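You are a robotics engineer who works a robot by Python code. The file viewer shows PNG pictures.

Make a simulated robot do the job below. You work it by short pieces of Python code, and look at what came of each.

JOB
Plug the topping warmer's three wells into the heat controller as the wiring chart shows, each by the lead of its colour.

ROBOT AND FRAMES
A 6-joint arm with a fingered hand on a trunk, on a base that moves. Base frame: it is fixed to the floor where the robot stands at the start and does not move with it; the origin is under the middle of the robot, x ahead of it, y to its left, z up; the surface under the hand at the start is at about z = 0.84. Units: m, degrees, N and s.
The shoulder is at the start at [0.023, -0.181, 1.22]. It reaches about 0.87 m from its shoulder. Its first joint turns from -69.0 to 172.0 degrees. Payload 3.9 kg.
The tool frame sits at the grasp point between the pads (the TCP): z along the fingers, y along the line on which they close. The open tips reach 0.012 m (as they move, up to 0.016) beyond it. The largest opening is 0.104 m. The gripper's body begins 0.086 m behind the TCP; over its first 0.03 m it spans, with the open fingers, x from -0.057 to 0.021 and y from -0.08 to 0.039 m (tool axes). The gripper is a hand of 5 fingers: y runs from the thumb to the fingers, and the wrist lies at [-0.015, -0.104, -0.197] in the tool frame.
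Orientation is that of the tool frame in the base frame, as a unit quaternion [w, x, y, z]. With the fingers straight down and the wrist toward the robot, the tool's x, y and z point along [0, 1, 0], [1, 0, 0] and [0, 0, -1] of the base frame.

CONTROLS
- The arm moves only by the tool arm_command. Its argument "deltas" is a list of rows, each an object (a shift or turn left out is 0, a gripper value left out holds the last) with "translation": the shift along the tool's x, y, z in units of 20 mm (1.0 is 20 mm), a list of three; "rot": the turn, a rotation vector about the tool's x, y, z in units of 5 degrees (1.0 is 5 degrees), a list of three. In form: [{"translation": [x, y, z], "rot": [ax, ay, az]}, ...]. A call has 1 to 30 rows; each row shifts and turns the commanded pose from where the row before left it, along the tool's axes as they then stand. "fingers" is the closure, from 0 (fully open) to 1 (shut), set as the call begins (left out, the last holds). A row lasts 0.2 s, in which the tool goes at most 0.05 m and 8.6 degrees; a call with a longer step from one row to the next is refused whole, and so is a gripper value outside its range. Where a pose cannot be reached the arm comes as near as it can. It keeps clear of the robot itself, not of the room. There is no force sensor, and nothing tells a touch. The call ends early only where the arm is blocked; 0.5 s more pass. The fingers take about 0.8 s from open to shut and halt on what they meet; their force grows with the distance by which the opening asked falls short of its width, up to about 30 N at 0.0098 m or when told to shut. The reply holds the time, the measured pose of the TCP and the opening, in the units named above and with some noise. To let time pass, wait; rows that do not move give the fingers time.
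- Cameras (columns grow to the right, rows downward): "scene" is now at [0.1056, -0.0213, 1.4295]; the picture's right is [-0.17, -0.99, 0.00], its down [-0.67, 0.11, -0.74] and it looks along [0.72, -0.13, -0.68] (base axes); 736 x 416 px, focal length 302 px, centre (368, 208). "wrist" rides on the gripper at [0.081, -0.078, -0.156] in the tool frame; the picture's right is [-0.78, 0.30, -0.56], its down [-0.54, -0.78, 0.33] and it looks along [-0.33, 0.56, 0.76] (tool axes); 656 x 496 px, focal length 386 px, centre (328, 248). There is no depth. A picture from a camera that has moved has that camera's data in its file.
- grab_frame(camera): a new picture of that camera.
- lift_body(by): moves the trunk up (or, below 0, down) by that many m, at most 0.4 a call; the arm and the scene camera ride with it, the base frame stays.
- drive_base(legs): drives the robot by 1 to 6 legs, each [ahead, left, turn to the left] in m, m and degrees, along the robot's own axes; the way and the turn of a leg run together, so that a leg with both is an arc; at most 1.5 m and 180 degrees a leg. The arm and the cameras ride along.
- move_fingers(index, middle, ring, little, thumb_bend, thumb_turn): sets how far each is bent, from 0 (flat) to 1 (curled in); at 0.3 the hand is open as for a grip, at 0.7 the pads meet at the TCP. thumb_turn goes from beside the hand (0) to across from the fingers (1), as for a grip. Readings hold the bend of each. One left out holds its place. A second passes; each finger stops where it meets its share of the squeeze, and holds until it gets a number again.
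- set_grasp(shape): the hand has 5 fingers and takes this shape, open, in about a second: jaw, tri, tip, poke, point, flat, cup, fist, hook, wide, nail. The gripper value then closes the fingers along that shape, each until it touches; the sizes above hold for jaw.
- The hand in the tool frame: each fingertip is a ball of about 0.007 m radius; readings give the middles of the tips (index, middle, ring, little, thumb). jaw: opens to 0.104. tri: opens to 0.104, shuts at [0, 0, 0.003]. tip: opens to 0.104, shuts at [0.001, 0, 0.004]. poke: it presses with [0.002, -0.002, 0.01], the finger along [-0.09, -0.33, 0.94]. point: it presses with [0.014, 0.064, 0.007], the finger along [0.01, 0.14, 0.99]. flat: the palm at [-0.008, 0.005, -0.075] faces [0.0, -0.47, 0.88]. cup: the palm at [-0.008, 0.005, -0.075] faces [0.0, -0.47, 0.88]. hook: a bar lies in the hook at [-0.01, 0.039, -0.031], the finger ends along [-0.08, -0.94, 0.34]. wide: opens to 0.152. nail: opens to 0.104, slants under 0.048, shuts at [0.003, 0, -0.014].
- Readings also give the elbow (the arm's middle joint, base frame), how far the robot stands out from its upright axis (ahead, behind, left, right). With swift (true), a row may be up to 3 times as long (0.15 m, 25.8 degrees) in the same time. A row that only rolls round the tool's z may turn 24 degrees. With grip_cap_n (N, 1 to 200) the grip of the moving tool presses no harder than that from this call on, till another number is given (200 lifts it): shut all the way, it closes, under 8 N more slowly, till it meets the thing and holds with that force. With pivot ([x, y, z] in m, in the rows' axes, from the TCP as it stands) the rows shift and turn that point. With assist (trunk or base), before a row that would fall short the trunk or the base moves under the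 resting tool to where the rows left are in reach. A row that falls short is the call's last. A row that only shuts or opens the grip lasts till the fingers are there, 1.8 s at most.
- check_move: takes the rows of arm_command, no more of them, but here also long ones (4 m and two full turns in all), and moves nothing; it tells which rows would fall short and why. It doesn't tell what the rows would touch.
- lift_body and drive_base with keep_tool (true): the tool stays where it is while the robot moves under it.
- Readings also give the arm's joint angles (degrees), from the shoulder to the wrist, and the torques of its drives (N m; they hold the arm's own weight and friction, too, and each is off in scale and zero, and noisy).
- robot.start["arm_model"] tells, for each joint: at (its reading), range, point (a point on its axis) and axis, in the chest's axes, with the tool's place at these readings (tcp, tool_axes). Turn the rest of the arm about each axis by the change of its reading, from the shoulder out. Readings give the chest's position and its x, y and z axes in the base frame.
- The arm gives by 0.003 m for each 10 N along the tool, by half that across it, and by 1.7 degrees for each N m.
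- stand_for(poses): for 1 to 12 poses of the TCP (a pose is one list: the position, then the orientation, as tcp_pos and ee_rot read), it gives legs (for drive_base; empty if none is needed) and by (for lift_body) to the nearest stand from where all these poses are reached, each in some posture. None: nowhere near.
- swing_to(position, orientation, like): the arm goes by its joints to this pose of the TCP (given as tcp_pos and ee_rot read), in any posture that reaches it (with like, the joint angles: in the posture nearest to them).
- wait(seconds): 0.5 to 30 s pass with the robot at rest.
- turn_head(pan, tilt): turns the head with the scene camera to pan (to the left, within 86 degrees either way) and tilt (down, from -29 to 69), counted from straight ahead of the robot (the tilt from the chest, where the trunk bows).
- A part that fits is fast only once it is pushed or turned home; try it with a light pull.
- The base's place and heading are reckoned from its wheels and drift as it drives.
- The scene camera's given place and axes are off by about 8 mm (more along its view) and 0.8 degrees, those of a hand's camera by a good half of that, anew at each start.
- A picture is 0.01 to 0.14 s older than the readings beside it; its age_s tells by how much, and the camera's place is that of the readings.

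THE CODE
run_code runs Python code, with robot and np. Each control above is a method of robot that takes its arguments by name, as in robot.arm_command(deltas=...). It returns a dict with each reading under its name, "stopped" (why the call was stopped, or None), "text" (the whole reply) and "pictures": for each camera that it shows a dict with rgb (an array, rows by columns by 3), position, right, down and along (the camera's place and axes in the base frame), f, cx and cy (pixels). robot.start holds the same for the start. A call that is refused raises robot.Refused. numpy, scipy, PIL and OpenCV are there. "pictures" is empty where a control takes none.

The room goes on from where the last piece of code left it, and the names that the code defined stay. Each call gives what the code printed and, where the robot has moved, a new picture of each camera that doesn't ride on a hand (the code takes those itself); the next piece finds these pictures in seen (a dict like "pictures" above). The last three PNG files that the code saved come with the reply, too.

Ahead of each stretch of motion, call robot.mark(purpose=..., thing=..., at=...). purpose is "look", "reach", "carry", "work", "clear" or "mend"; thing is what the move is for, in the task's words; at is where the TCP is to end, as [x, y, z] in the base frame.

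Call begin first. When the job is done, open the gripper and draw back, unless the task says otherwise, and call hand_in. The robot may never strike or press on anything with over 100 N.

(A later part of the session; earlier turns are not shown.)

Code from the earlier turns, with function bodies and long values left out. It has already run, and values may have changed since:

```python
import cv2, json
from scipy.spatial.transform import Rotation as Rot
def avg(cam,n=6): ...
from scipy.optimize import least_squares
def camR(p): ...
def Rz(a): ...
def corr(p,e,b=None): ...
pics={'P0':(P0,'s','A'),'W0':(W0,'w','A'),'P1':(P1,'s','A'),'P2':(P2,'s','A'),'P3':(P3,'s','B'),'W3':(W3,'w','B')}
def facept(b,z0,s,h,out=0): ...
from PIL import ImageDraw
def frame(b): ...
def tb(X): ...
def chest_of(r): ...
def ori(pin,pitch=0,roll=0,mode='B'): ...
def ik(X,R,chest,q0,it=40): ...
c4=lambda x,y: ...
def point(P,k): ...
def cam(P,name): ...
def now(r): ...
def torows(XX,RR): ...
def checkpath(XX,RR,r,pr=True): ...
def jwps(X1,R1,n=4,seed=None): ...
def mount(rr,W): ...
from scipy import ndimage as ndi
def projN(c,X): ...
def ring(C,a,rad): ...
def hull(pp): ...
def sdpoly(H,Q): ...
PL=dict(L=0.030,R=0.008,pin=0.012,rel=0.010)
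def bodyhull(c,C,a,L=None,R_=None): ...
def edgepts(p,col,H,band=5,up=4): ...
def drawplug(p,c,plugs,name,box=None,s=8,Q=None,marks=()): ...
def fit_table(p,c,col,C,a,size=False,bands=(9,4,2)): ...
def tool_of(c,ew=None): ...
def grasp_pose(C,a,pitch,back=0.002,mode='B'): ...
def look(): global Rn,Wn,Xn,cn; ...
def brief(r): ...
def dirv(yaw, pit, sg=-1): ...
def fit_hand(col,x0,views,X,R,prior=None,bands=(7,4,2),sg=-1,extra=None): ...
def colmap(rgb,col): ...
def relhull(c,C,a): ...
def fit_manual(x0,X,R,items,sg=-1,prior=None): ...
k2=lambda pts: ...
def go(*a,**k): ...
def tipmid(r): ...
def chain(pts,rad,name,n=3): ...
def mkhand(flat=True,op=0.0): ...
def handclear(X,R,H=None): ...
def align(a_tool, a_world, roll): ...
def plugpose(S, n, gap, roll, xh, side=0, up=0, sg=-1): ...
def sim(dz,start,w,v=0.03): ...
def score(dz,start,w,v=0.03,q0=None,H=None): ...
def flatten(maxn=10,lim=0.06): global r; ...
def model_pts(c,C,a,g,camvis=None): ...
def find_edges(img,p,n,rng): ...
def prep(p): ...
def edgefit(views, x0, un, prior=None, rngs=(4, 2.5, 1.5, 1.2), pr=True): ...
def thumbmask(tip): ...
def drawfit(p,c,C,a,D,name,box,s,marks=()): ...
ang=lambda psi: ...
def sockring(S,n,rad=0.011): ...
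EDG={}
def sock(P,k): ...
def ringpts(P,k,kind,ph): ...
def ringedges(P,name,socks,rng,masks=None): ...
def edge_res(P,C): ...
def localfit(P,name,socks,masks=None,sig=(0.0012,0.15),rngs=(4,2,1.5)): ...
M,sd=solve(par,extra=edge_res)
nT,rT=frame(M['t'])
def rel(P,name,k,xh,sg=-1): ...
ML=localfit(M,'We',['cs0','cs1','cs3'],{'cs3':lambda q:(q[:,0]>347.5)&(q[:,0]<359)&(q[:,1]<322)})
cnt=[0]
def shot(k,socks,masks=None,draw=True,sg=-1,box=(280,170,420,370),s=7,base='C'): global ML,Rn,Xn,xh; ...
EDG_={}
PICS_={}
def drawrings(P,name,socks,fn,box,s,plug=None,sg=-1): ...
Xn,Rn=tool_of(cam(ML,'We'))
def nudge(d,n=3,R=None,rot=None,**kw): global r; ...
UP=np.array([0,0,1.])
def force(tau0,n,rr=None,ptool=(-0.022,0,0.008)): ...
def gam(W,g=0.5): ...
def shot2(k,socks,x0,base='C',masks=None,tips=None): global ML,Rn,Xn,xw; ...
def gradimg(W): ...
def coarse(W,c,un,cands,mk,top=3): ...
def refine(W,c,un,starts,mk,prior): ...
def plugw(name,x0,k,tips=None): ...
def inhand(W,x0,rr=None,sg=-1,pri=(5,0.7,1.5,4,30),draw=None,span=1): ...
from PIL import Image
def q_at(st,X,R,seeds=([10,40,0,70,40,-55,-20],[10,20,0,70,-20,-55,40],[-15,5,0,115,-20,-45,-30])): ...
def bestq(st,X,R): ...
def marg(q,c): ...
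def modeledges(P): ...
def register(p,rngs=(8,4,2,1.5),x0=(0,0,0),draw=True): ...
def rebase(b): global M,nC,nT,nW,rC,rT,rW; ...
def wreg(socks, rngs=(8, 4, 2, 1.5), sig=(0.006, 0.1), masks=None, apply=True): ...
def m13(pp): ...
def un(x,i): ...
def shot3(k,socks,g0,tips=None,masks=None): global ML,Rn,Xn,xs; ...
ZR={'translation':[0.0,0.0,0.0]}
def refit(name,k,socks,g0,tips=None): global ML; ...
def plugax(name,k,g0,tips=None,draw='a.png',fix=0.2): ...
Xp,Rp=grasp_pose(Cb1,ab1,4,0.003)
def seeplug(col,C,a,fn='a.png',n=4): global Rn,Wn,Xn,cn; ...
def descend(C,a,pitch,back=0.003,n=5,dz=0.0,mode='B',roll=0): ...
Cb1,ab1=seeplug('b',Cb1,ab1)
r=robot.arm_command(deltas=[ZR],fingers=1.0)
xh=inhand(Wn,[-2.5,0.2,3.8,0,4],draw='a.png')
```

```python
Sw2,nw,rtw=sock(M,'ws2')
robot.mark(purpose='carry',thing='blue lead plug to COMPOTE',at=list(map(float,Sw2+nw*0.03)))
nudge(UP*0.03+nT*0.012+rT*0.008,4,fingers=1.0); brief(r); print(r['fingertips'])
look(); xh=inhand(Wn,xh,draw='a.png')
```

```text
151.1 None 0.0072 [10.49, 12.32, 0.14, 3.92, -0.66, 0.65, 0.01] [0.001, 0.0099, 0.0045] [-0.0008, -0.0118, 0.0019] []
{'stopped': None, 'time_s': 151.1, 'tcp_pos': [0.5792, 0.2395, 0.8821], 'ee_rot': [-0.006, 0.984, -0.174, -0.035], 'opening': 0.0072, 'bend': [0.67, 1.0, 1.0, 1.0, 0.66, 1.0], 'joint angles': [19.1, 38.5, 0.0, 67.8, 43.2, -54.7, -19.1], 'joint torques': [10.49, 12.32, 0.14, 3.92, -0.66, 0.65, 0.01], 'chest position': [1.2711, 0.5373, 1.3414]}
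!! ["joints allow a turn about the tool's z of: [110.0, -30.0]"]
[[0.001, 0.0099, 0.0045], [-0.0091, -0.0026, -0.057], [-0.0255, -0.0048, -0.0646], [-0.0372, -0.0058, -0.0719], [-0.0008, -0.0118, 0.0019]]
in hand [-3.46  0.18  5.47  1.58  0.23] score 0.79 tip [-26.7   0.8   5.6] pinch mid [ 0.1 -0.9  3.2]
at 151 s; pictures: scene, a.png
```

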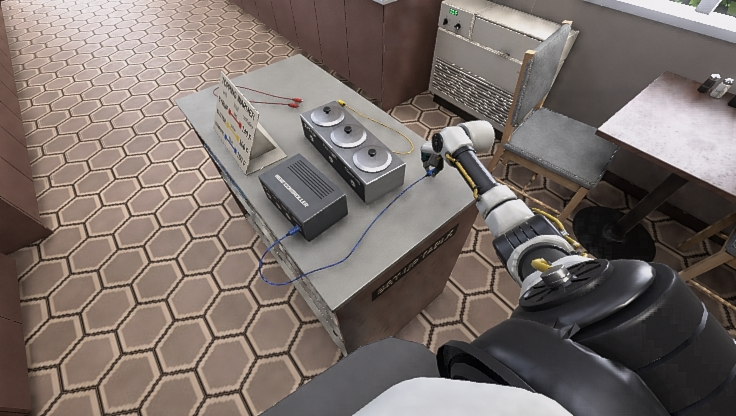

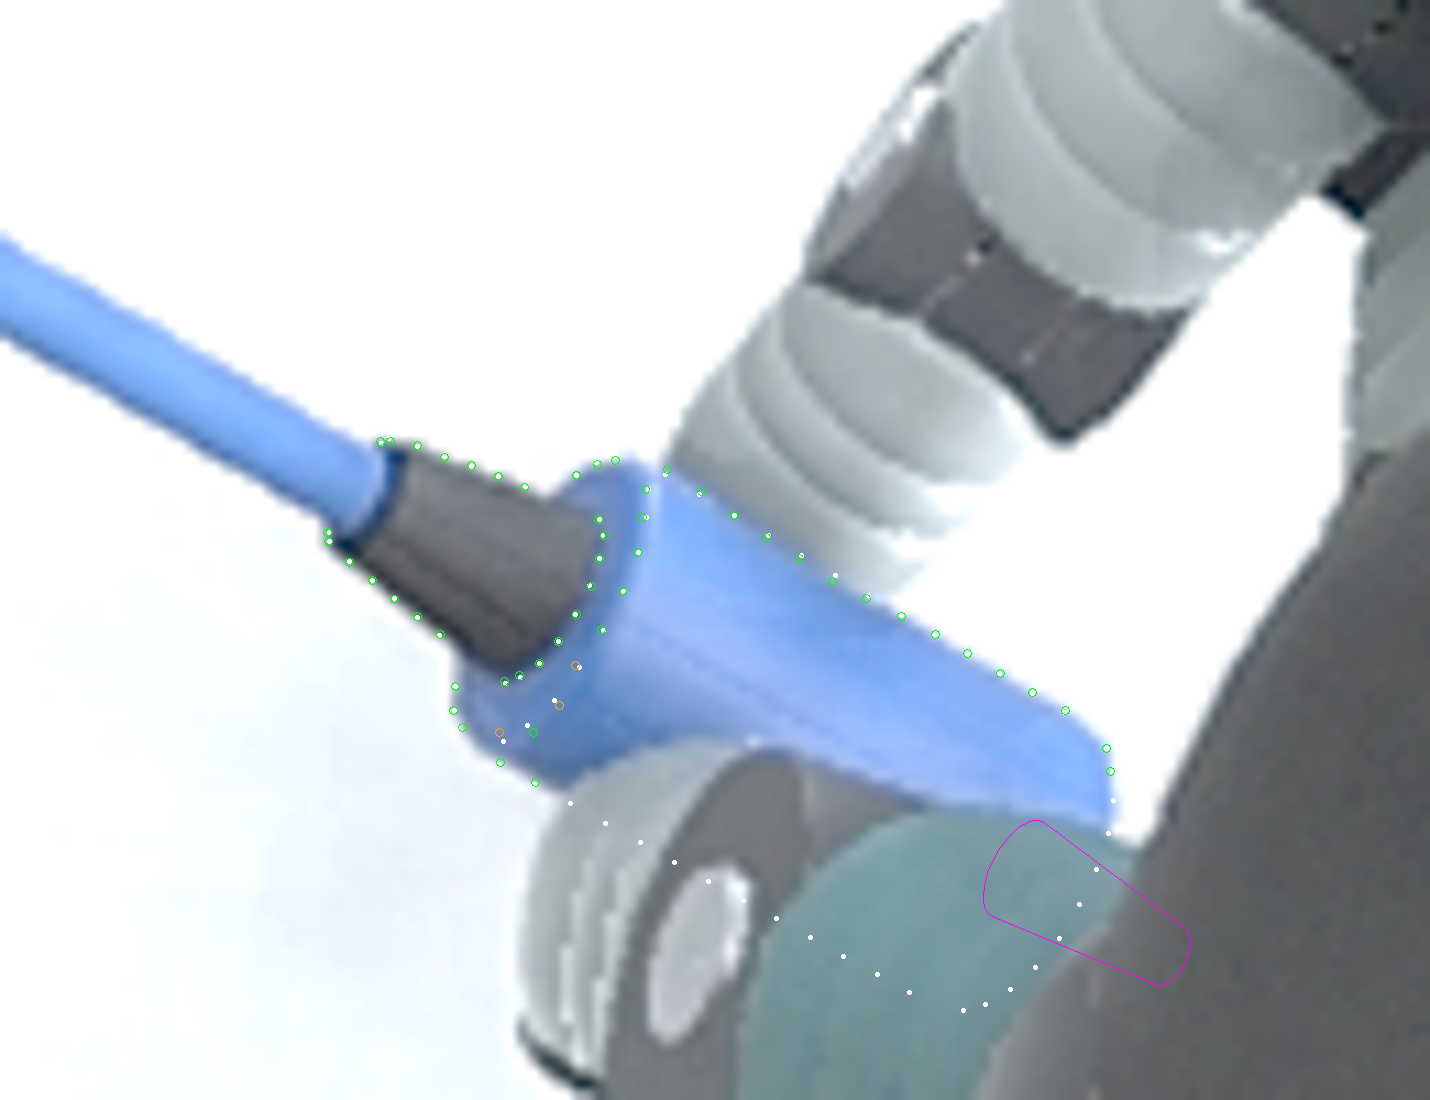

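```python
flatten(maxn=6)
def inhand2(W,x0,sg=-1,pit0=None,yaw0=None,draw='a.png',sy=0.25,sz=1.0,syaw=1.5,spit=4,g=True):
    k=corr(pics['T'][0],M['ew']); f=np.array(r['fingertips'])*1000; mid=(f[0]+f[4])/2; G=gam(W) if g else W; mk=thumbmask(f[4]/1000)
    yw=(-sg)*np.degrees(np.arctan2(f[0][0]-f[4][0]-0.5,f[0][1]-f[4][1])) if yaw0 is None else yaw0; pit0=x0[4] if pit0 is None else pit0
    def un(x,i): d=x[5]; return x[:3]/1000,dirv(x[3],x[4],sg),np.array([27.5+2*d,7.35+d,9.75,4.2+d,2.7+d,0.6])
    cands=[[*x0[:5],0]]+[[x0[0]+dx,mid[1]+0.4,mid[2]+0.4+dz,yw,x0[4]+dp,0] for dx in np.arange(-3,4.1,1.0) for dz in np.arange(-2,2.6,0.75) for dp in np.arange(-10,10.1,2)]
    pr=lambda s:(np.array([s[0],mid[1]+0.4+np.tan(np.radians(yw))*(s[0]-mid[0])*sg,mid[2]+0.4+np.tan(np.radians(s[4]))*(s[0]-mid[0])*sg,yw,pit0,0]),np.array([5,sy,sz,syaw,spit,0.3])*0.4)
    sc,x,D=refine(G,k,un,coarse(G,k,un,cands,mk),mk,pr); C,a,g_=un(x,0)
    print('in hand',x.round(2),'score %.2f'%sc,'tip',((C+a*(PL['L']/2+PL['pin']))*1000).round(1),'pinch mid',mid.round(1),'yaw0 %.1f'%yw)
    if draw: GE=globals()['GEO']; globals()['GEO']=g_; drawfit(G,k,C,a,D[0],draw,(250,250,380,350),9); globals()['GEO']=GE
    return x[:5]
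Wn=avg('wrist',4); inhand(Wn,xh); inhand2(Wn,xh,pit0=3,g=False,draw=None); xh=inhand2(Wn,xh,pit0=3)
```

```text
152.6 [0.67, 0.81, 0.82, 0.85, 0.66, 1.0] 0.0073 [0.0007, 0.0108, 0.0038] [-0.0008, -0.0118, 0.0019]
154.0 [0.67, 0.38, 0.45, 0.58, 0.66, 1.0] 0.0073 [0.0008, 0.0102, 0.004] [0.0003, -0.0122, 0.0012]
155.3 [0.67, 0.13, 0.15, 0.2, 0.66, 1.0] 0.0073 [0.0008, 0.0102, 0.004] [-0.0008, -0.0122, 0.0034]
156.2 [0.67, 0.04, 0.03, 0.04, 0.66, 1.0] 0.0072 [0.0012, 0.0113, 0.0041] [-0.0005, -0.0105, 0.0016]
in hand [-3.34  0.71  6.39 -0.4  -0.83] score 0.81 tip [-26.6   0.5   6.1] pinch mid [0.3 0.4 2.8]
in hand [-3.42  0.89  6.64  0.22 -0.21  0.11] score 0.78 tip [-26.7   1.    6.6] pinch mid [0.4 0.4 2.9] yaw0 3.2
in hand [-3.38  0.89  6.61  0.07 -0.34  0.03] score 0.80 tip [-26.7   0.9   6.5] pinch mid [0.4 0.4 2.9] yaw0 3.2
at 156 s; pictures: scene, a.png
```

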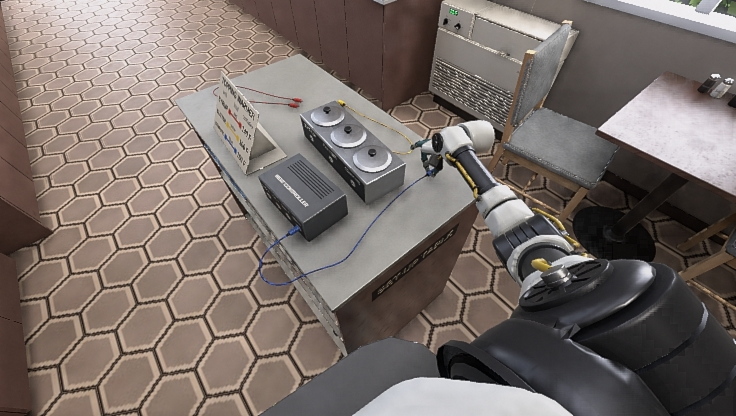

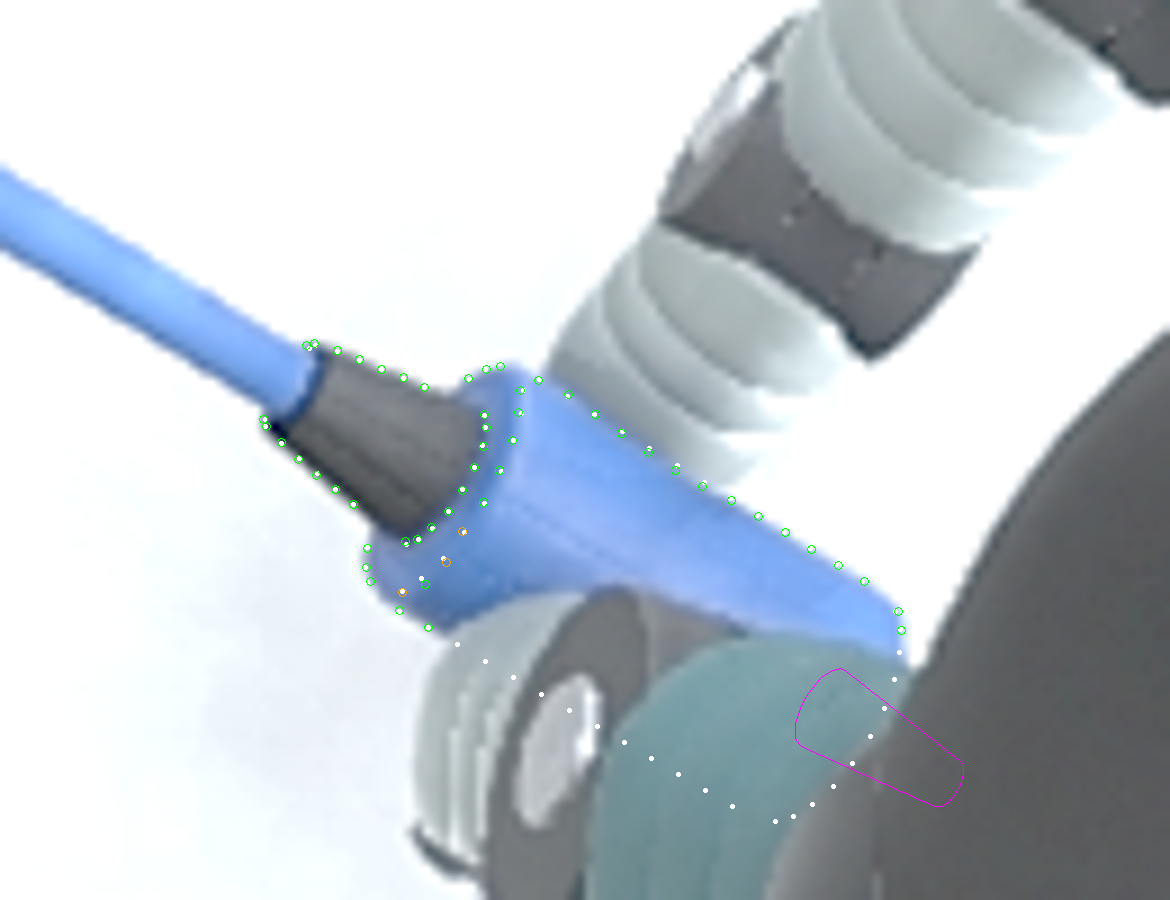

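```python
def losfix(x,y,dtilt=0,sg=-1):
    # slide the fitted plug along the camera's line of sight until its y is the one given by the fingertips
    k=corr(pics['T'][0],M['ew']); v=x[:3]-np.array(k['position'])*1000; v/=np.linalg.norm(v); x=np.array(x,float); x[:3]+=v*(y-x[1])/v[1]; x[3]+=dtilt*0.45; x[4]+=dtilt*0.89; return x
xb=losfix(xh,-0.2,2.0); print(xb.round(2))
Sw2,nw,rtw=sock(M,'ws2')
X0,R0=now(r)
Xe,Re=plugpose(Sw2,nw,0.007,29,xb,side=0.125,up=0.012)
Xm,Rm=plugpose(Sw2,nw,-0.10,24,xb,side=0.15,up=0.055)
X1,R1=plugpose(Sw2,nw,-0.18,10,xb,side=0.14,up=0.04)
print(tb(X0),tb(X1),tb(Xm),tb(Xe))
wps=[(X1,R1),(Xm,Rm),(Xe+UP*0.015+rtw*0.012+nw*-0.015,Re),(Xe,Re)]
go(wps,v=0.025,w=6,dry=True)
for side in(0.125,0.09,0.06,0.03,0):
    X,R=plugpose(Sw2,nw,0.005,29,xb,side=side,up=0.003); print(side,{k:v for k,v in handclear(X,R).items() if v[1]<12},ik(X,R,chest_of(r),[0,20,0,100,10,-30,0],80)[0].round())
```

```text
[-2.29 -0.2   4.44  0.97  1.44]
[0.4159 0.4686] [0.4553 0.4022] [0.4603 0.3216] [0.4277 0.2167]
rows 14 ikerr 0.1 arm (0.112, 'table', 'wrist', 14) hand (0.023, 'warmer', 'ring', 14) 
 qmin [-19.  13.   0.  66.   7. -54. -21.] qmax [ 20.  50.   0. 112.  47. -27.  26.] dqmax 9.0
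every row is in reach
0.125 {} [-12.  13.   0. 105.   7. -26.   5.]
0.09 {} [ -6.  11.   0. 100.   9. -28.   2.]
0.06 {'little': ('lids', 10)} [ -0.  10.   0.  95.  10. -28.  -1.]
0.03 {'little': ('lids', 10)} [  5.   9.   0.  89.  11. -28.  -3.]
0 {'thumb': ('ctrl', 7)} [ 11.   8.   0.  83.  12. -27.  -5.]
at 156 s; pictures: scene
```

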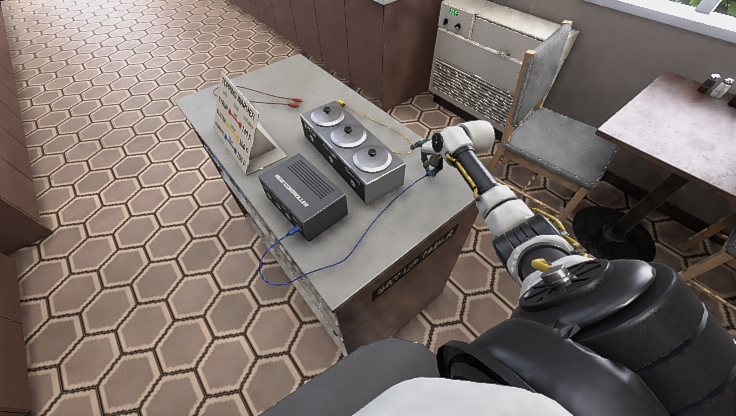

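```python
go(wps,v=0.025,w=6); print(r['fingertips'])
Wn=avg('wrist',4); Image.fromarray(Wn['rgb']).resize((1312,992),Image.LANCZOS).save('w.png')
xq=inhand2(Wn,xh,pit0=3); print(losfix(xq,-0.2))
```

```text
rows 14 ikerr 0.1 arm (0.112, 'table', 'wrist', 14) hand (0.023, 'warmer', 'ring', 14) 
 qmin [-19.  13.   0.  66.   7. -54. -21.] qmax [ 20.  50.   0. 112.  47. -27.  26.] dqmax 9.0
{'stopped': None, 'time_s': 160.1, 'tcp_pos': [0.8241, 0.1861, 0.8947], 'ee_rot': [0.242, 0.953, -0.175, -0.053], 'opening': 0.0073, 'bend': [0.67, 0.03, 0.02, 0.03, 0.66, 1.0], 'joint angles': [-12.1, 12.7, 0.0, 106.5, 6.3, -28.4, 5.6], 'joint torques': [5.1, 4.45, 0.19, 5.12, -0.86, 1.15, 0.06], 'chest position': [1.2733, 0.5381, 1.3412]}
!! ["joints allow a turn about the tool's z of: [30.0, -150.0]"]
 err mm [-1.1  0.8 -1.6] deg [ 0.36  0.02 -0.15]
[[0.0003, 0.0101, 0.0039], [-0.0111, 0.1025, -0.016], [-0.0314, 0.0963, -0.022], [-0.0523, 0.0744, -0.035], [-0.0003, -0.0117, 0.0022]]
in hand [-2.54 -0.41  4.54 -0.05  1.42 -0.04] score 0.73 tip [-25.8  -0.4   5.1] pinch mid [ 0.  -0.8  3. ] yaw0 0.3
[-2.7575 -0.2     4.9653 -0.0524  1.4215]
at 160 s; pictures: scene, w.png, a.png
```

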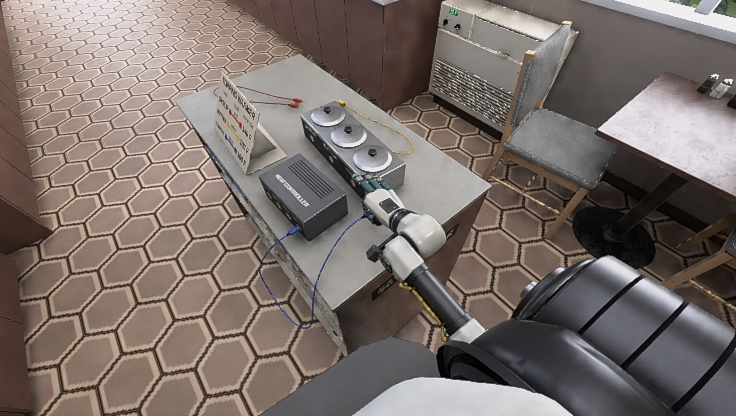

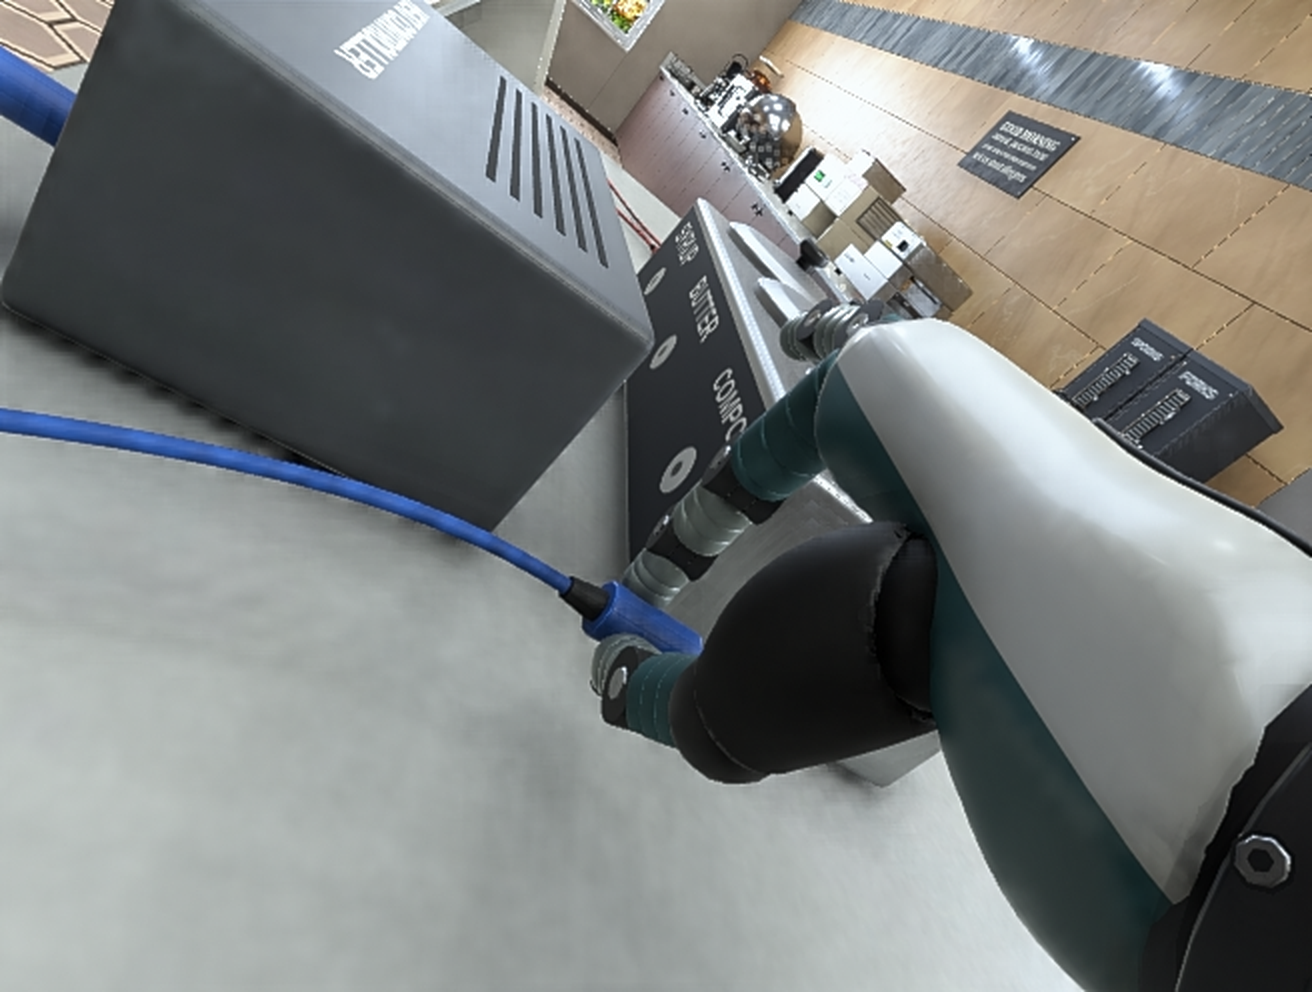

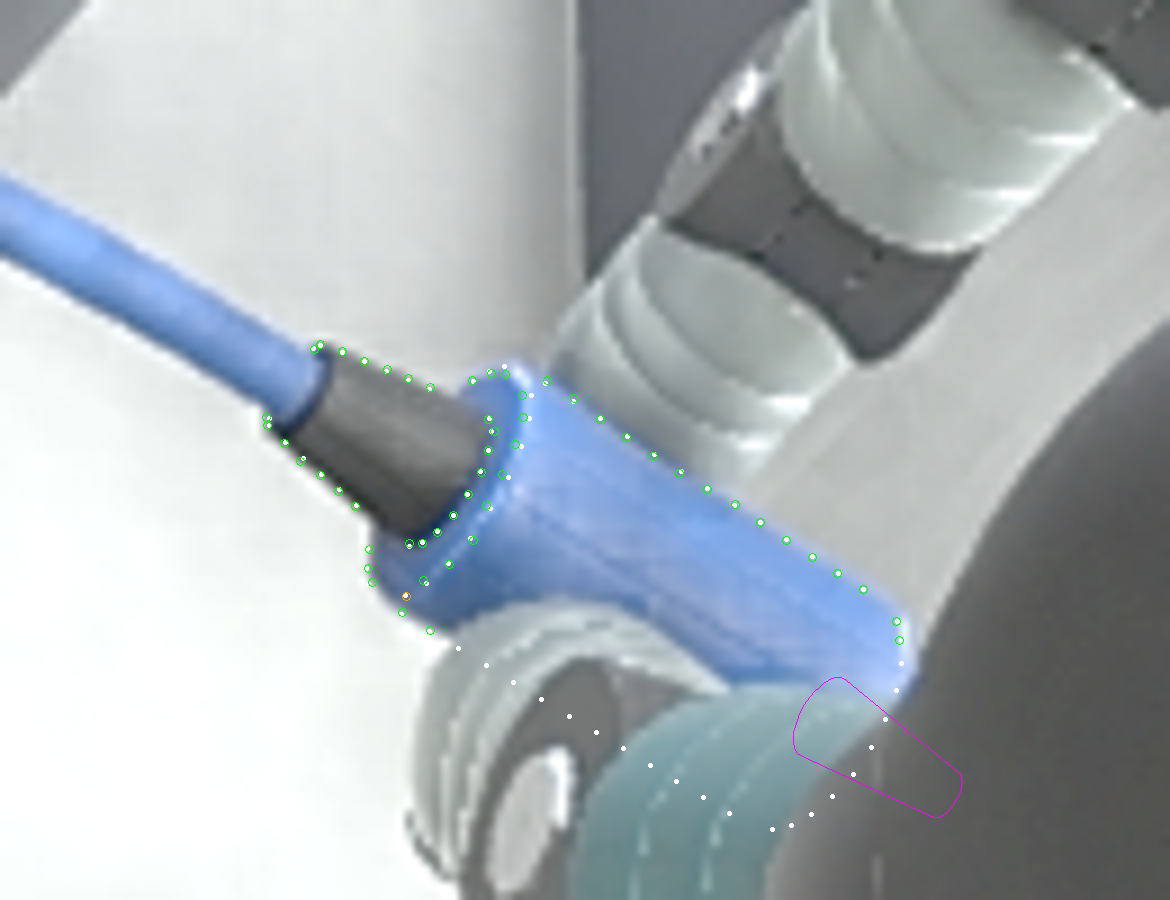

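```python
def shot4(k,socks,y=None,masks=None,sg=-1,pit0=3,box=(270,120,400,360),s=5,n=3,**kw):
    global xh,xb,ML,Xn,Rn,Wn
    Wn=avg('wrist',n); cnt[0]+=1; name='S%d'%cnt[0]; pics[name]=(Wn,'w','none'); xh=inhand2(Wn,xh,sg=sg,pit0=pit0,**kw); xb=xh if y is None else losfix(xh,y)
    ML=localfit(M,name,socks,masks,sig=(0.0015,0.15),rngs=(3,2,1.5)); Xn,Rn=rel(ML,name,k,xb,sg)
    drawrings(ML,name,list(set(socks+[k])),'b.png',box,s,plug=np.r_[xb],sg=sg)
    EDG_[name]=EDG.pop(name); PICS_[name]=pics.pop(name)
def toward(k,gap,roll,side=0,up=0,n=4,sg=-1,dry=False,**kw):
    S,nn,rt=sock(M,k); X,R=plugpose(S,nn,gap,roll,xb,side=side,up=up,sg=sg); rv=np.degrees(Rot.from_matrix(R@Rn.T).as_rotvec()); d=X-Xn
    print('move: in %.1f right %.1f up %.1f'%(-d@nn*1000,d@rt*1000,d[2]*1000),'rot',rv.round(1),{k:v for k,v in handclear(X,R).items() if v[1]<10})
    if not dry: nudge(d,n,rot=rv,**kw)
shot4('ws2',['ws0','ws1','ws2'],y=-0.3)
toward('ws2',0.005,29,side=0.06,up=0.004,n=6)
shot4('ws2',['ws0','ws1'],y=-0.3); Image.fromarray(Wn['rgb']).resize((1312,992),Image.LANCZOS).save('w.png')
```

```text
in hand [-2.51 -0.41  4.51  0.    1.5  -0.04] score 0.73 tip [-25.8  -0.4   5.1] pinch mid [ 0.  -0.8  3. ] yaw0 0.3
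S22 corr [-2.99 -1.93  0.6  -0.21  0.26  0.13] rms px 0.12 [('ws0', 'o', 25), ('ws1', 'o', 28), ('ws2', 'o', 28), ('ws2', 'h', 10)]
tip: gap 7.5 right 125.6 up 9.3 | axis right 1.4 up -0.5 deg
move: in 2.5 right -65.0 up -5.5 rot [-0.   0.5  1.4] {}
162.0 None 0.0073 [8.59, 3.77, 0.22, 5.75, -0.92, 1.47, -0.01] [0.0003, 0.0101, 0.0039] [-0.0011, -0.0127, 0.003] []
in hand [-2.74 -0.77  3.83  4.7   2.13 -0.04] score 0.61 tip [-25.9   1.1   4.7] pinch mid [-0.4 -1.3  3.4] yaw0 2.3
S23 corr [-0.89 -1.26  1.01 -0.13  0.19  0.09] rms px 0.11 [('ws0', 'o', 22), ('ws1', 'o', 14)]
tip: gap 8.0 right 57.4 up 4.1 | axis right -4.3 up 1.7 deg
at 162 s; pictures: scene, a.png, b.png, w.png
```

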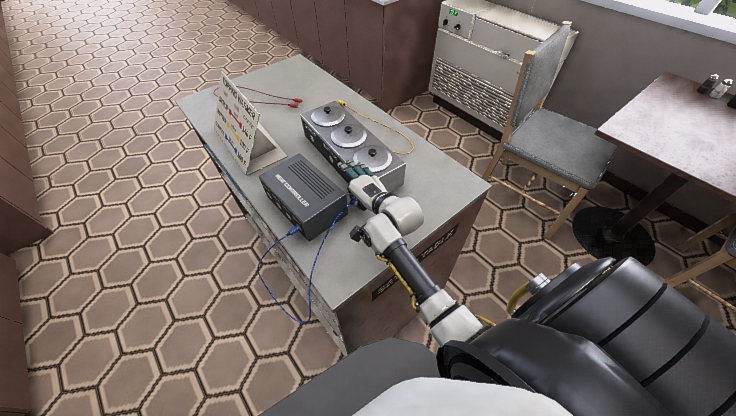

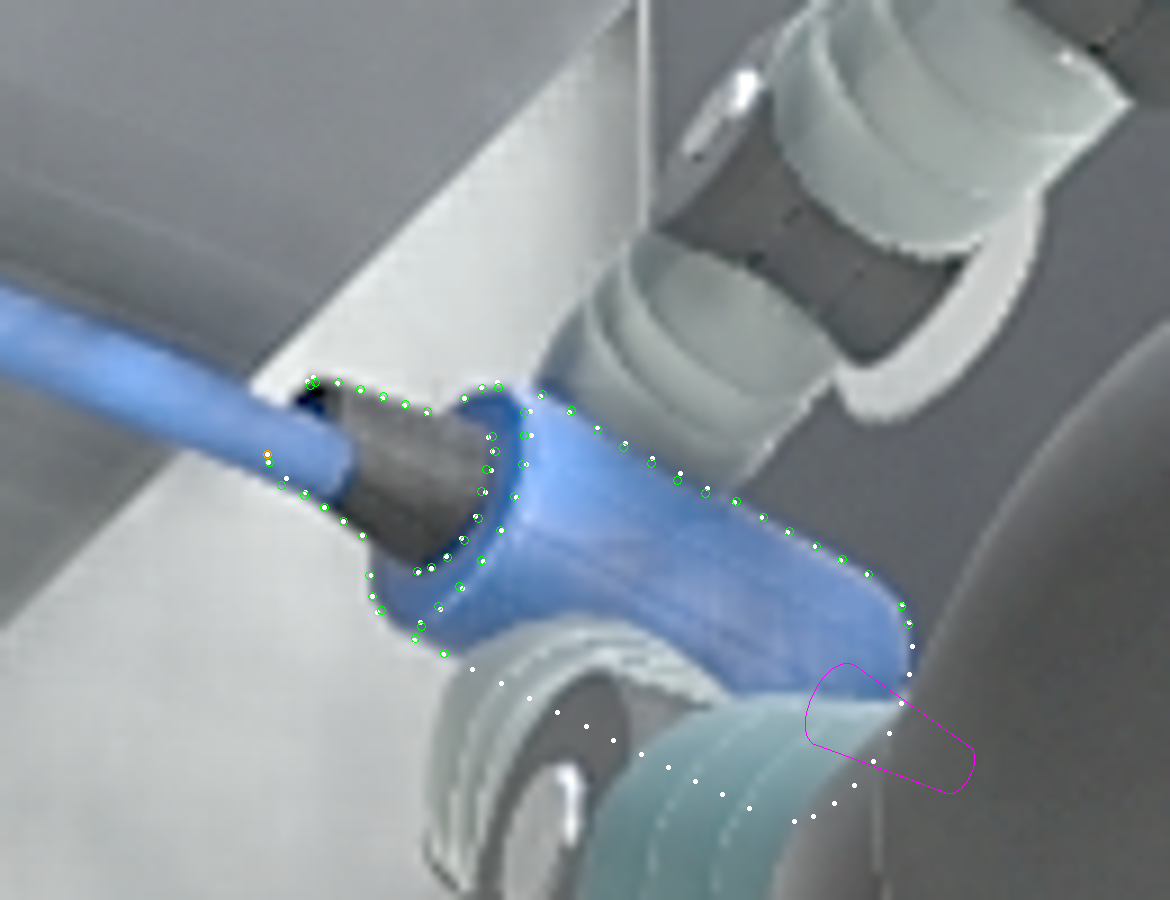

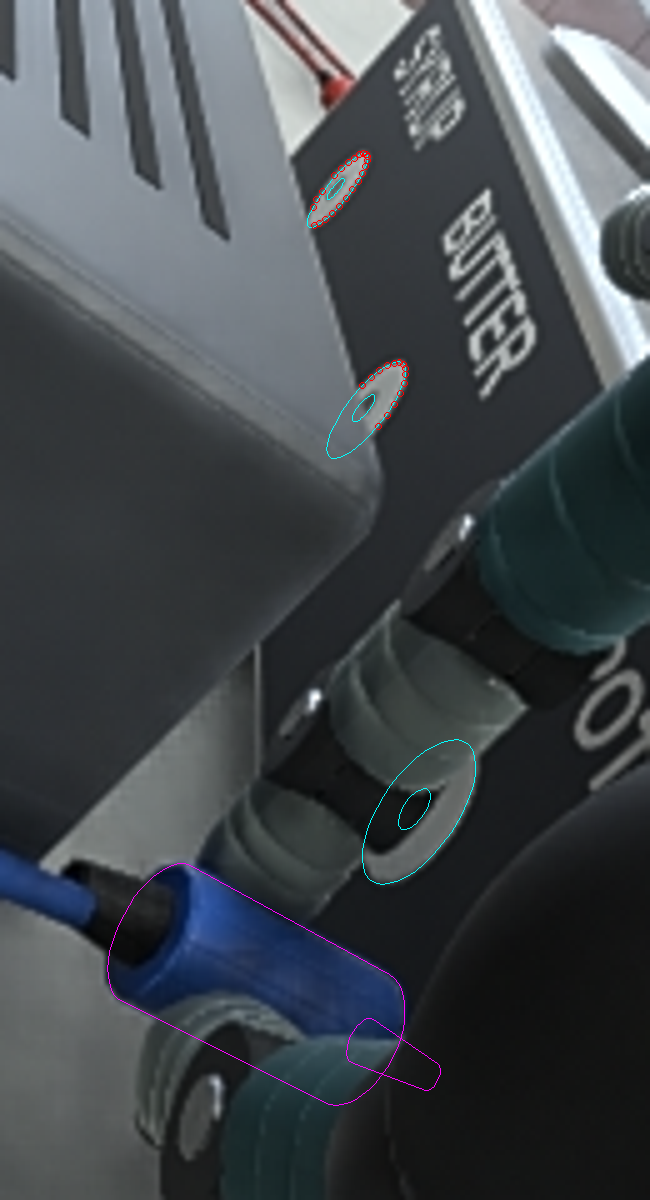

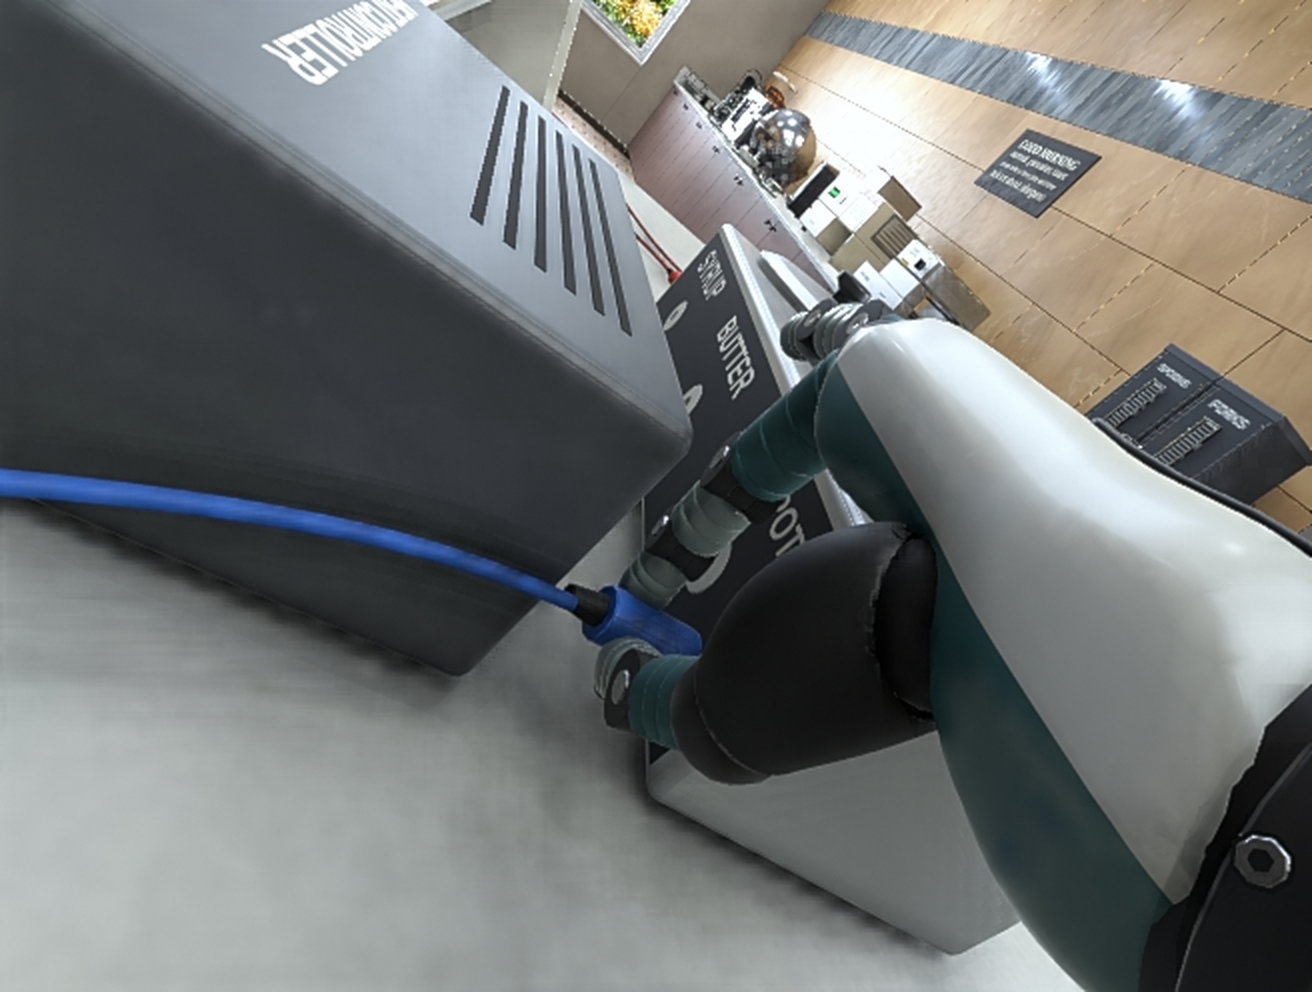

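```python
HMASK=np.zeros((496,656),np.uint8)
cv2.fillPoly(HMASK,[np.array([(610,575),(640,525),(665,500),(705,445),(735,425),(820,350),(775,350),(772,315),(880,290),(950,310),(1040,370),(1312,540),(1312,992),(1050,992),(935,760),(890,745),(790,785),(720,795),(660,755),(590,735),(575,640),(550,600),(560,570)])//2],1)
cv2.fillPoly(HMASK,[np.array([(700,600),(745,535),(820,490),(850,515),(770,545),(715,610)])//2],0)
HMASK=cv2.dilate(HMASK,np.ones((3,3),np.uint8))
def boxmask(c,k='c',grow=0.002):
    b=M[k]; z=M['z'][0]; P=np.array([facept(b,z,s*(b[3]/2+grow),h,o) for s in(-1,1) for h in(0,b[5]+grow) for o in(grow,-b[4]-grow)])
    E=[(i,j) for i in range(8) for j in range(i) if bin(i^j).count('1')==1]; Q=np.array([P[i]+(P[j]-P[i])*t for i,j in E for t in np.linspace(0,1,15)]); Q=Q[(Q-c['position'])@c['along']>0.02]
    m=np.zeros((496,656),np.uint8)
    if len(Q)>2: cv2.fillConvexPoly(m,cv2.convexHull(np.round(projN(c,Q)).astype(np.int32)),1)
    return m
def panelpts(c,uv,k='w',out=0.0):
    n,rt=frame(M[k]); o=facept(M[k],M['z'][0],0,0,out); d=np.c_[(uv-np.array([c['cx'],c['cy']]))/c['f'],np.ones(len(uv))]@camR(c).T
    X=c['position']+d*(((o-c['position'])@n)/(d@n))[:,None]; return X,(X-o)@rt,X[:,2]-o[2]
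REF=[]
def addref(W,c,k='w',extra=None):
    bad=HMASK|(boxmask(c) if k=='w' else 0)
    if extra is not None: bad=bad|extra
    REF.append((np.sqrt(W['rgb'].astype(np.float32).mean(2)),c,bad,k,M[k].copy()))
def textobs(W,c,k='w',hw=7,dbg=None,extra=None):
    g=np.sqrt(W['rgb'].astype(np.float32).mean(2)); yy,xx=np.mgrid[0:496,0:656]; uv=np.c_[xx.ravel(),yy.ravel()]+0.5; X,s,h=panelpts(c,uv,k); b=M[k]
    on=((np.abs(s)<b[3]/2-0.009)&(h>0.012)&(h<b[5]-0.009)&((X-c['position'])@c['along']>0.03)).reshape(496,656); bad=HMASK|(boxmask(c) if k=='w' else 0); out=[]
    if extra is not None: bad=bad|extra
    for gr,cr,br,kk,b0 in REF:
        if kk!=k: continue
        X0=(X-np.array([b[0],b[1],0]))@Rz(b0[2]-b[2]).T+np.array([b0[0],b0[1],0]); q=np.nan_to_num(projN(cr,X0)-0.5).astype(np.float32).clip(-50,900); mx,my=q[:,0].reshape(496,656),q[:,1].reshape(496,656)
        T=cv2.remap(gr,mx,my,cv2.INTER_CUBIC); ok=on&(bad==0)&(cv2.remap(br.astype(np.float32),mx,my,cv2.INTER_LINEAR,borderValue=1)==0)
        Tb=cv2.GaussianBlur(T,(0,0),0.9); Gb=cv2.GaussianBlur(g,(0,0),0.9); okc=cv2.erode(ok.astype(np.uint8),np.ones((3,3),np.uint8))>0; gy,gx=np.gradient(Tb)
        for v in range(hw+4,496-hw-4,hw+3):
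            for u in range(hw+4,656-hw-4,hw+3):
                sl=(slice(v-hw,v+hw+1),slice(u-hw,u+hw+1)); m=okc[sl]
                if m.sum()<70 or Tb[sl][m].std()<0.9: continue
                t=Tb[sl][m]; A=np.c_[gx[sl][m],gy[sl][m]]; py,px=yy[sl][m].astype(float),xx[sl][m].astype(float); d=np.zeros(2)
                for it in range(8):
                    im=ndi.map_coordinates(Gb,[py+d[1],px+d[0]],order=1); a=im.std()/t.std(); e=(im-im.mean())/a-(t-t.mean()); Ac=A-A.mean(0); d-=np.linalg.solve(Ac.T@Ac+0.3*np.eye(2),Ac.T@e)
                ncc=np.corrcoef(im,t)[0,1]
                if ncc>0.93 and np.abs(d).max()<3.5:
                    w=(A**2).sum(1); p=np.array([px@w,py@w])/w.sum()+0.5; ev,V=np.linalg.eigh(Ac.T@Ac); out.append((panelpts(c,p[None],k)[0][0],p+d,(V*np.sqrt(np.minimum(ev/25,1))).T))
    return out
def localfit2(name,socks,masks=None,k='w',sig=(0.002,0.2),rngs=(3,2,1.5),extra=None):
    P=dict(M); P['_'+name]=np.zeros(6); W=pics[name][0]; U=np.array([.001]*3+[1]*3)
    for rng in rngs:
        c=cam(P,name); bad=HMASK|(boxmask(c,grow=0.001) if k=='w' else 0)
        if extra is not None: bad=bad|extra
        mk=lambda q:(bad[np.clip(q[:,1].astype(int),0,495),np.clip(q[:,0].astype(int),0,655)]==0)*1.0
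        ringedges(P,name,socks,rng,{s:mk for s in socks}); O=textobs(W,c,k,extra=extra)
        def f(x):
            P['_'+name]=x*U; c=cam(P,name); res=[((projN(c,ringpts(P,kk,kind,ph))-q)*n).sum(1)/0.45 for kk,kind,ph,q,n in EDG[name]]
            if O: e=projN(c,np.array([o[0] for o in O]))-np.array([o[1] for o in O]); res.append(np.einsum('nij,nj->ni',np.array([o[2] for o in O]),e).ravel()/0.3)
            return np.concatenate(res+[P['_'+name]/np.array([sig[0]]*3+[sig[1]]*3)])
        s=least_squares(f,P['_'+name]/U,loss='soft_l1'); f(s.x)
    print(name,'corr',s.x.round(2),'rms',np.sqrt(np.mean(s.fun[:-6]**2)).round(2),[(e[0],e[1],len(e[2])) for e in EDG[name]],'patches',len(O)); P['obs']=O; return P
def usepic(nm,socks,ref=False):
    pics[nm]=PICS_[nm]; P=localfit2(nm,socks); rel(P,nm,'ws2',xb); c=cam(P,nm)
    if ref: addref(pics[nm][0],c)
    im=Image.fromarray(np.where((HMASK|boxmask(c))[...,None]>0,pics[nm][0]['rgb']//2+np.array([60,0,0],np.uint8),pics[nm][0]['rgb'])).crop((270,100,470,400)).resize((800,1200),Image.BICUBIC); d=ImageDraw.Draw(im)
    for o in P['obs']: u,v=(o[1]-np.array([270,100]))*4; d.ellipse([u-3,v-3,u+3,v+3],fill='lime')
    im.save('a.png'); pics.pop(nm); EDG.pop(nm)
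usepic('S22',['ws0','ws1','ws2'],ref=True); usepic('S23',['ws0','ws1','ws2']); usepic('S23',[]); usepic('S23',['ws0','ws1','ws2'],ref=True)
```

```text
S22 corr [-2.82 -1.93  0.2  -0.21  0.23  0.18] rms 0.27 [('ws0', 'o', 19), ('ws1', 'o', 28), ('ws2', 'o', 18), ('ws2', 'h', 10)] patches 0
tip: gap 7.0 right 124.2 up 10.1 | axis right -3.0 up 1.2 deg
S23 corr [-1.37 -1.27  0.93 -0.12  0.25  0.15] rms 0.3 [('ws0', 'o', 17), ('ws1', 'o', 10)] patches 19
tip: gap 8.3 right 57.5 up 3.9 | axis right -4.3 up 1.7 deg
S23 corr [-1.31 -1.2   0.79 -0.12  0.24  0.15] rms 0.37 [] patches 19
tip: gap 8.3 right 57.6 up 4.0 | axis right -4.3 up 1.7 deg
S23 corr [-1.37 -1.27  0.93 -0.12  0.25  0.15] rms 0.3 [('ws0', 'o', 17), ('ws1', 'o', 10)] patches 19
tip: gap 8.3 right 57.5 up 3.9 | axis right -4.3 up 1.7 deg
at 162 s; pictures: a.png
```

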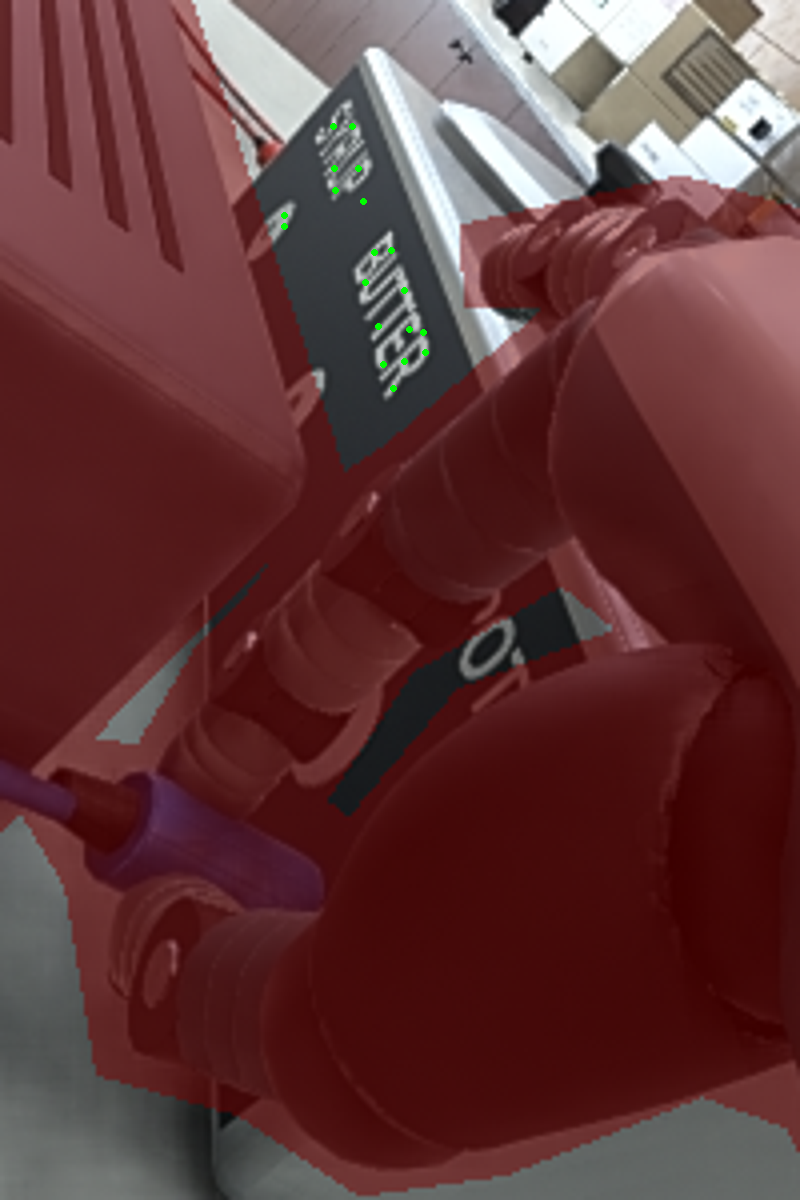

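```python
cv2.fillPoly(HMASK,[np.array([(674,604),(694,586),(720,560),(754,526),(778,508),(824,476),(858,516),(818,526),(766,548),(724,586),(702,622)])//2],0)
REF.clear(); usepic('S22',['ws0','ws1','ws2'],ref=True); usepic('S23',['ws0','ws1','ws2'],ref=True)
def shot5(k,socks,y=None,sg=-1,pit0=3,box=(270,120,400,360),s=5,n=3,extra=None,ref=False,**kw):
    global xh,xb,ML,Xn,Rn,Wn
    Wn=avg('wrist',n); cnt[0]+=1; name='S%d'%cnt[0]; pics[name]=(Wn,'w','none'); xh=inhand2(Wn,xh,sg=sg,pit0=pit0,**kw); xb=xh if y is None else losfix(xh,y)
    ML=localfit2(name,socks,k=k[0],extra=extra); Xn,Rn=rel(ML,name,k,xb,sg)
    if ref: addref(Wn,cam(ML,name),k[0],extra)
    drawrings(ML,name,list(set(socks+[k])),'b.png',box,s,plug=np.r_[xb],sg=sg)
    EDG_[name]=EDG.pop(name); PICS_[name]=pics.pop(name)
Sw2,nw,rtw=sock(M,'ws2')
nudge(-rtw*0.03-nw*0.004-UP*0.002,4)
shot5('ws2',['ws0','ws1','ws2'],y=-0.5,syaw=4); Image.fromarray(Wn['rgb']).resize((1312,992),Image.LANCZOS).save('w.png')
```

```text
S22 corr [-2.82 -1.93  0.2  -0.21  0.23  0.18] rms 0.27 [('ws0', 'o', 19), ('ws1', 'o', 28), ('ws2', 'o', 18), ('ws2', 'h', 10)] patches 0
tip: gap 7.0 right 124.2 up 10.1 | axis right -3.0 up 1.2 deg
S23 corr [-1.54 -1.29  0.45 -0.14  0.27  0.16] rms 0.28 [('ws0', 'o', 17), ('ws1', 'o', 10), ('ws2', 'o', 10)] patches 19
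tip: gap 8.5 right 57.9 up 4.0 | axis right -4.2 up 1.7 deg
163.9 None 0.0072 [8.28, 2.85, 0.15, 5.3, -0.85, 1.16, 0.06] [0.0017, 0.0073, 0.003] [-0.0095, -0.0114, 0.0013] []
in hand [-5.73 -0.51  1.89 33.96 -0.48 -0.12] score 0.47 tip [-25.1  12.5   1.7] pinch mid [-3.9 -2.1  2.2] yaw0 29.8
S24 corr [-1.91 -1.31 -0.71 -0.14  0.21  0.12] rms 0.3 [('ws0', 'o', 22), ('ws1', 'o', 14), ('ws2', 'o', 9)] patches 49
tip: gap 4.6 right 20.3 up 10.5 | axis right -28.1 up 17.3 deg
at 165 s; pictures: scene, a.png, b.png, w.png
```

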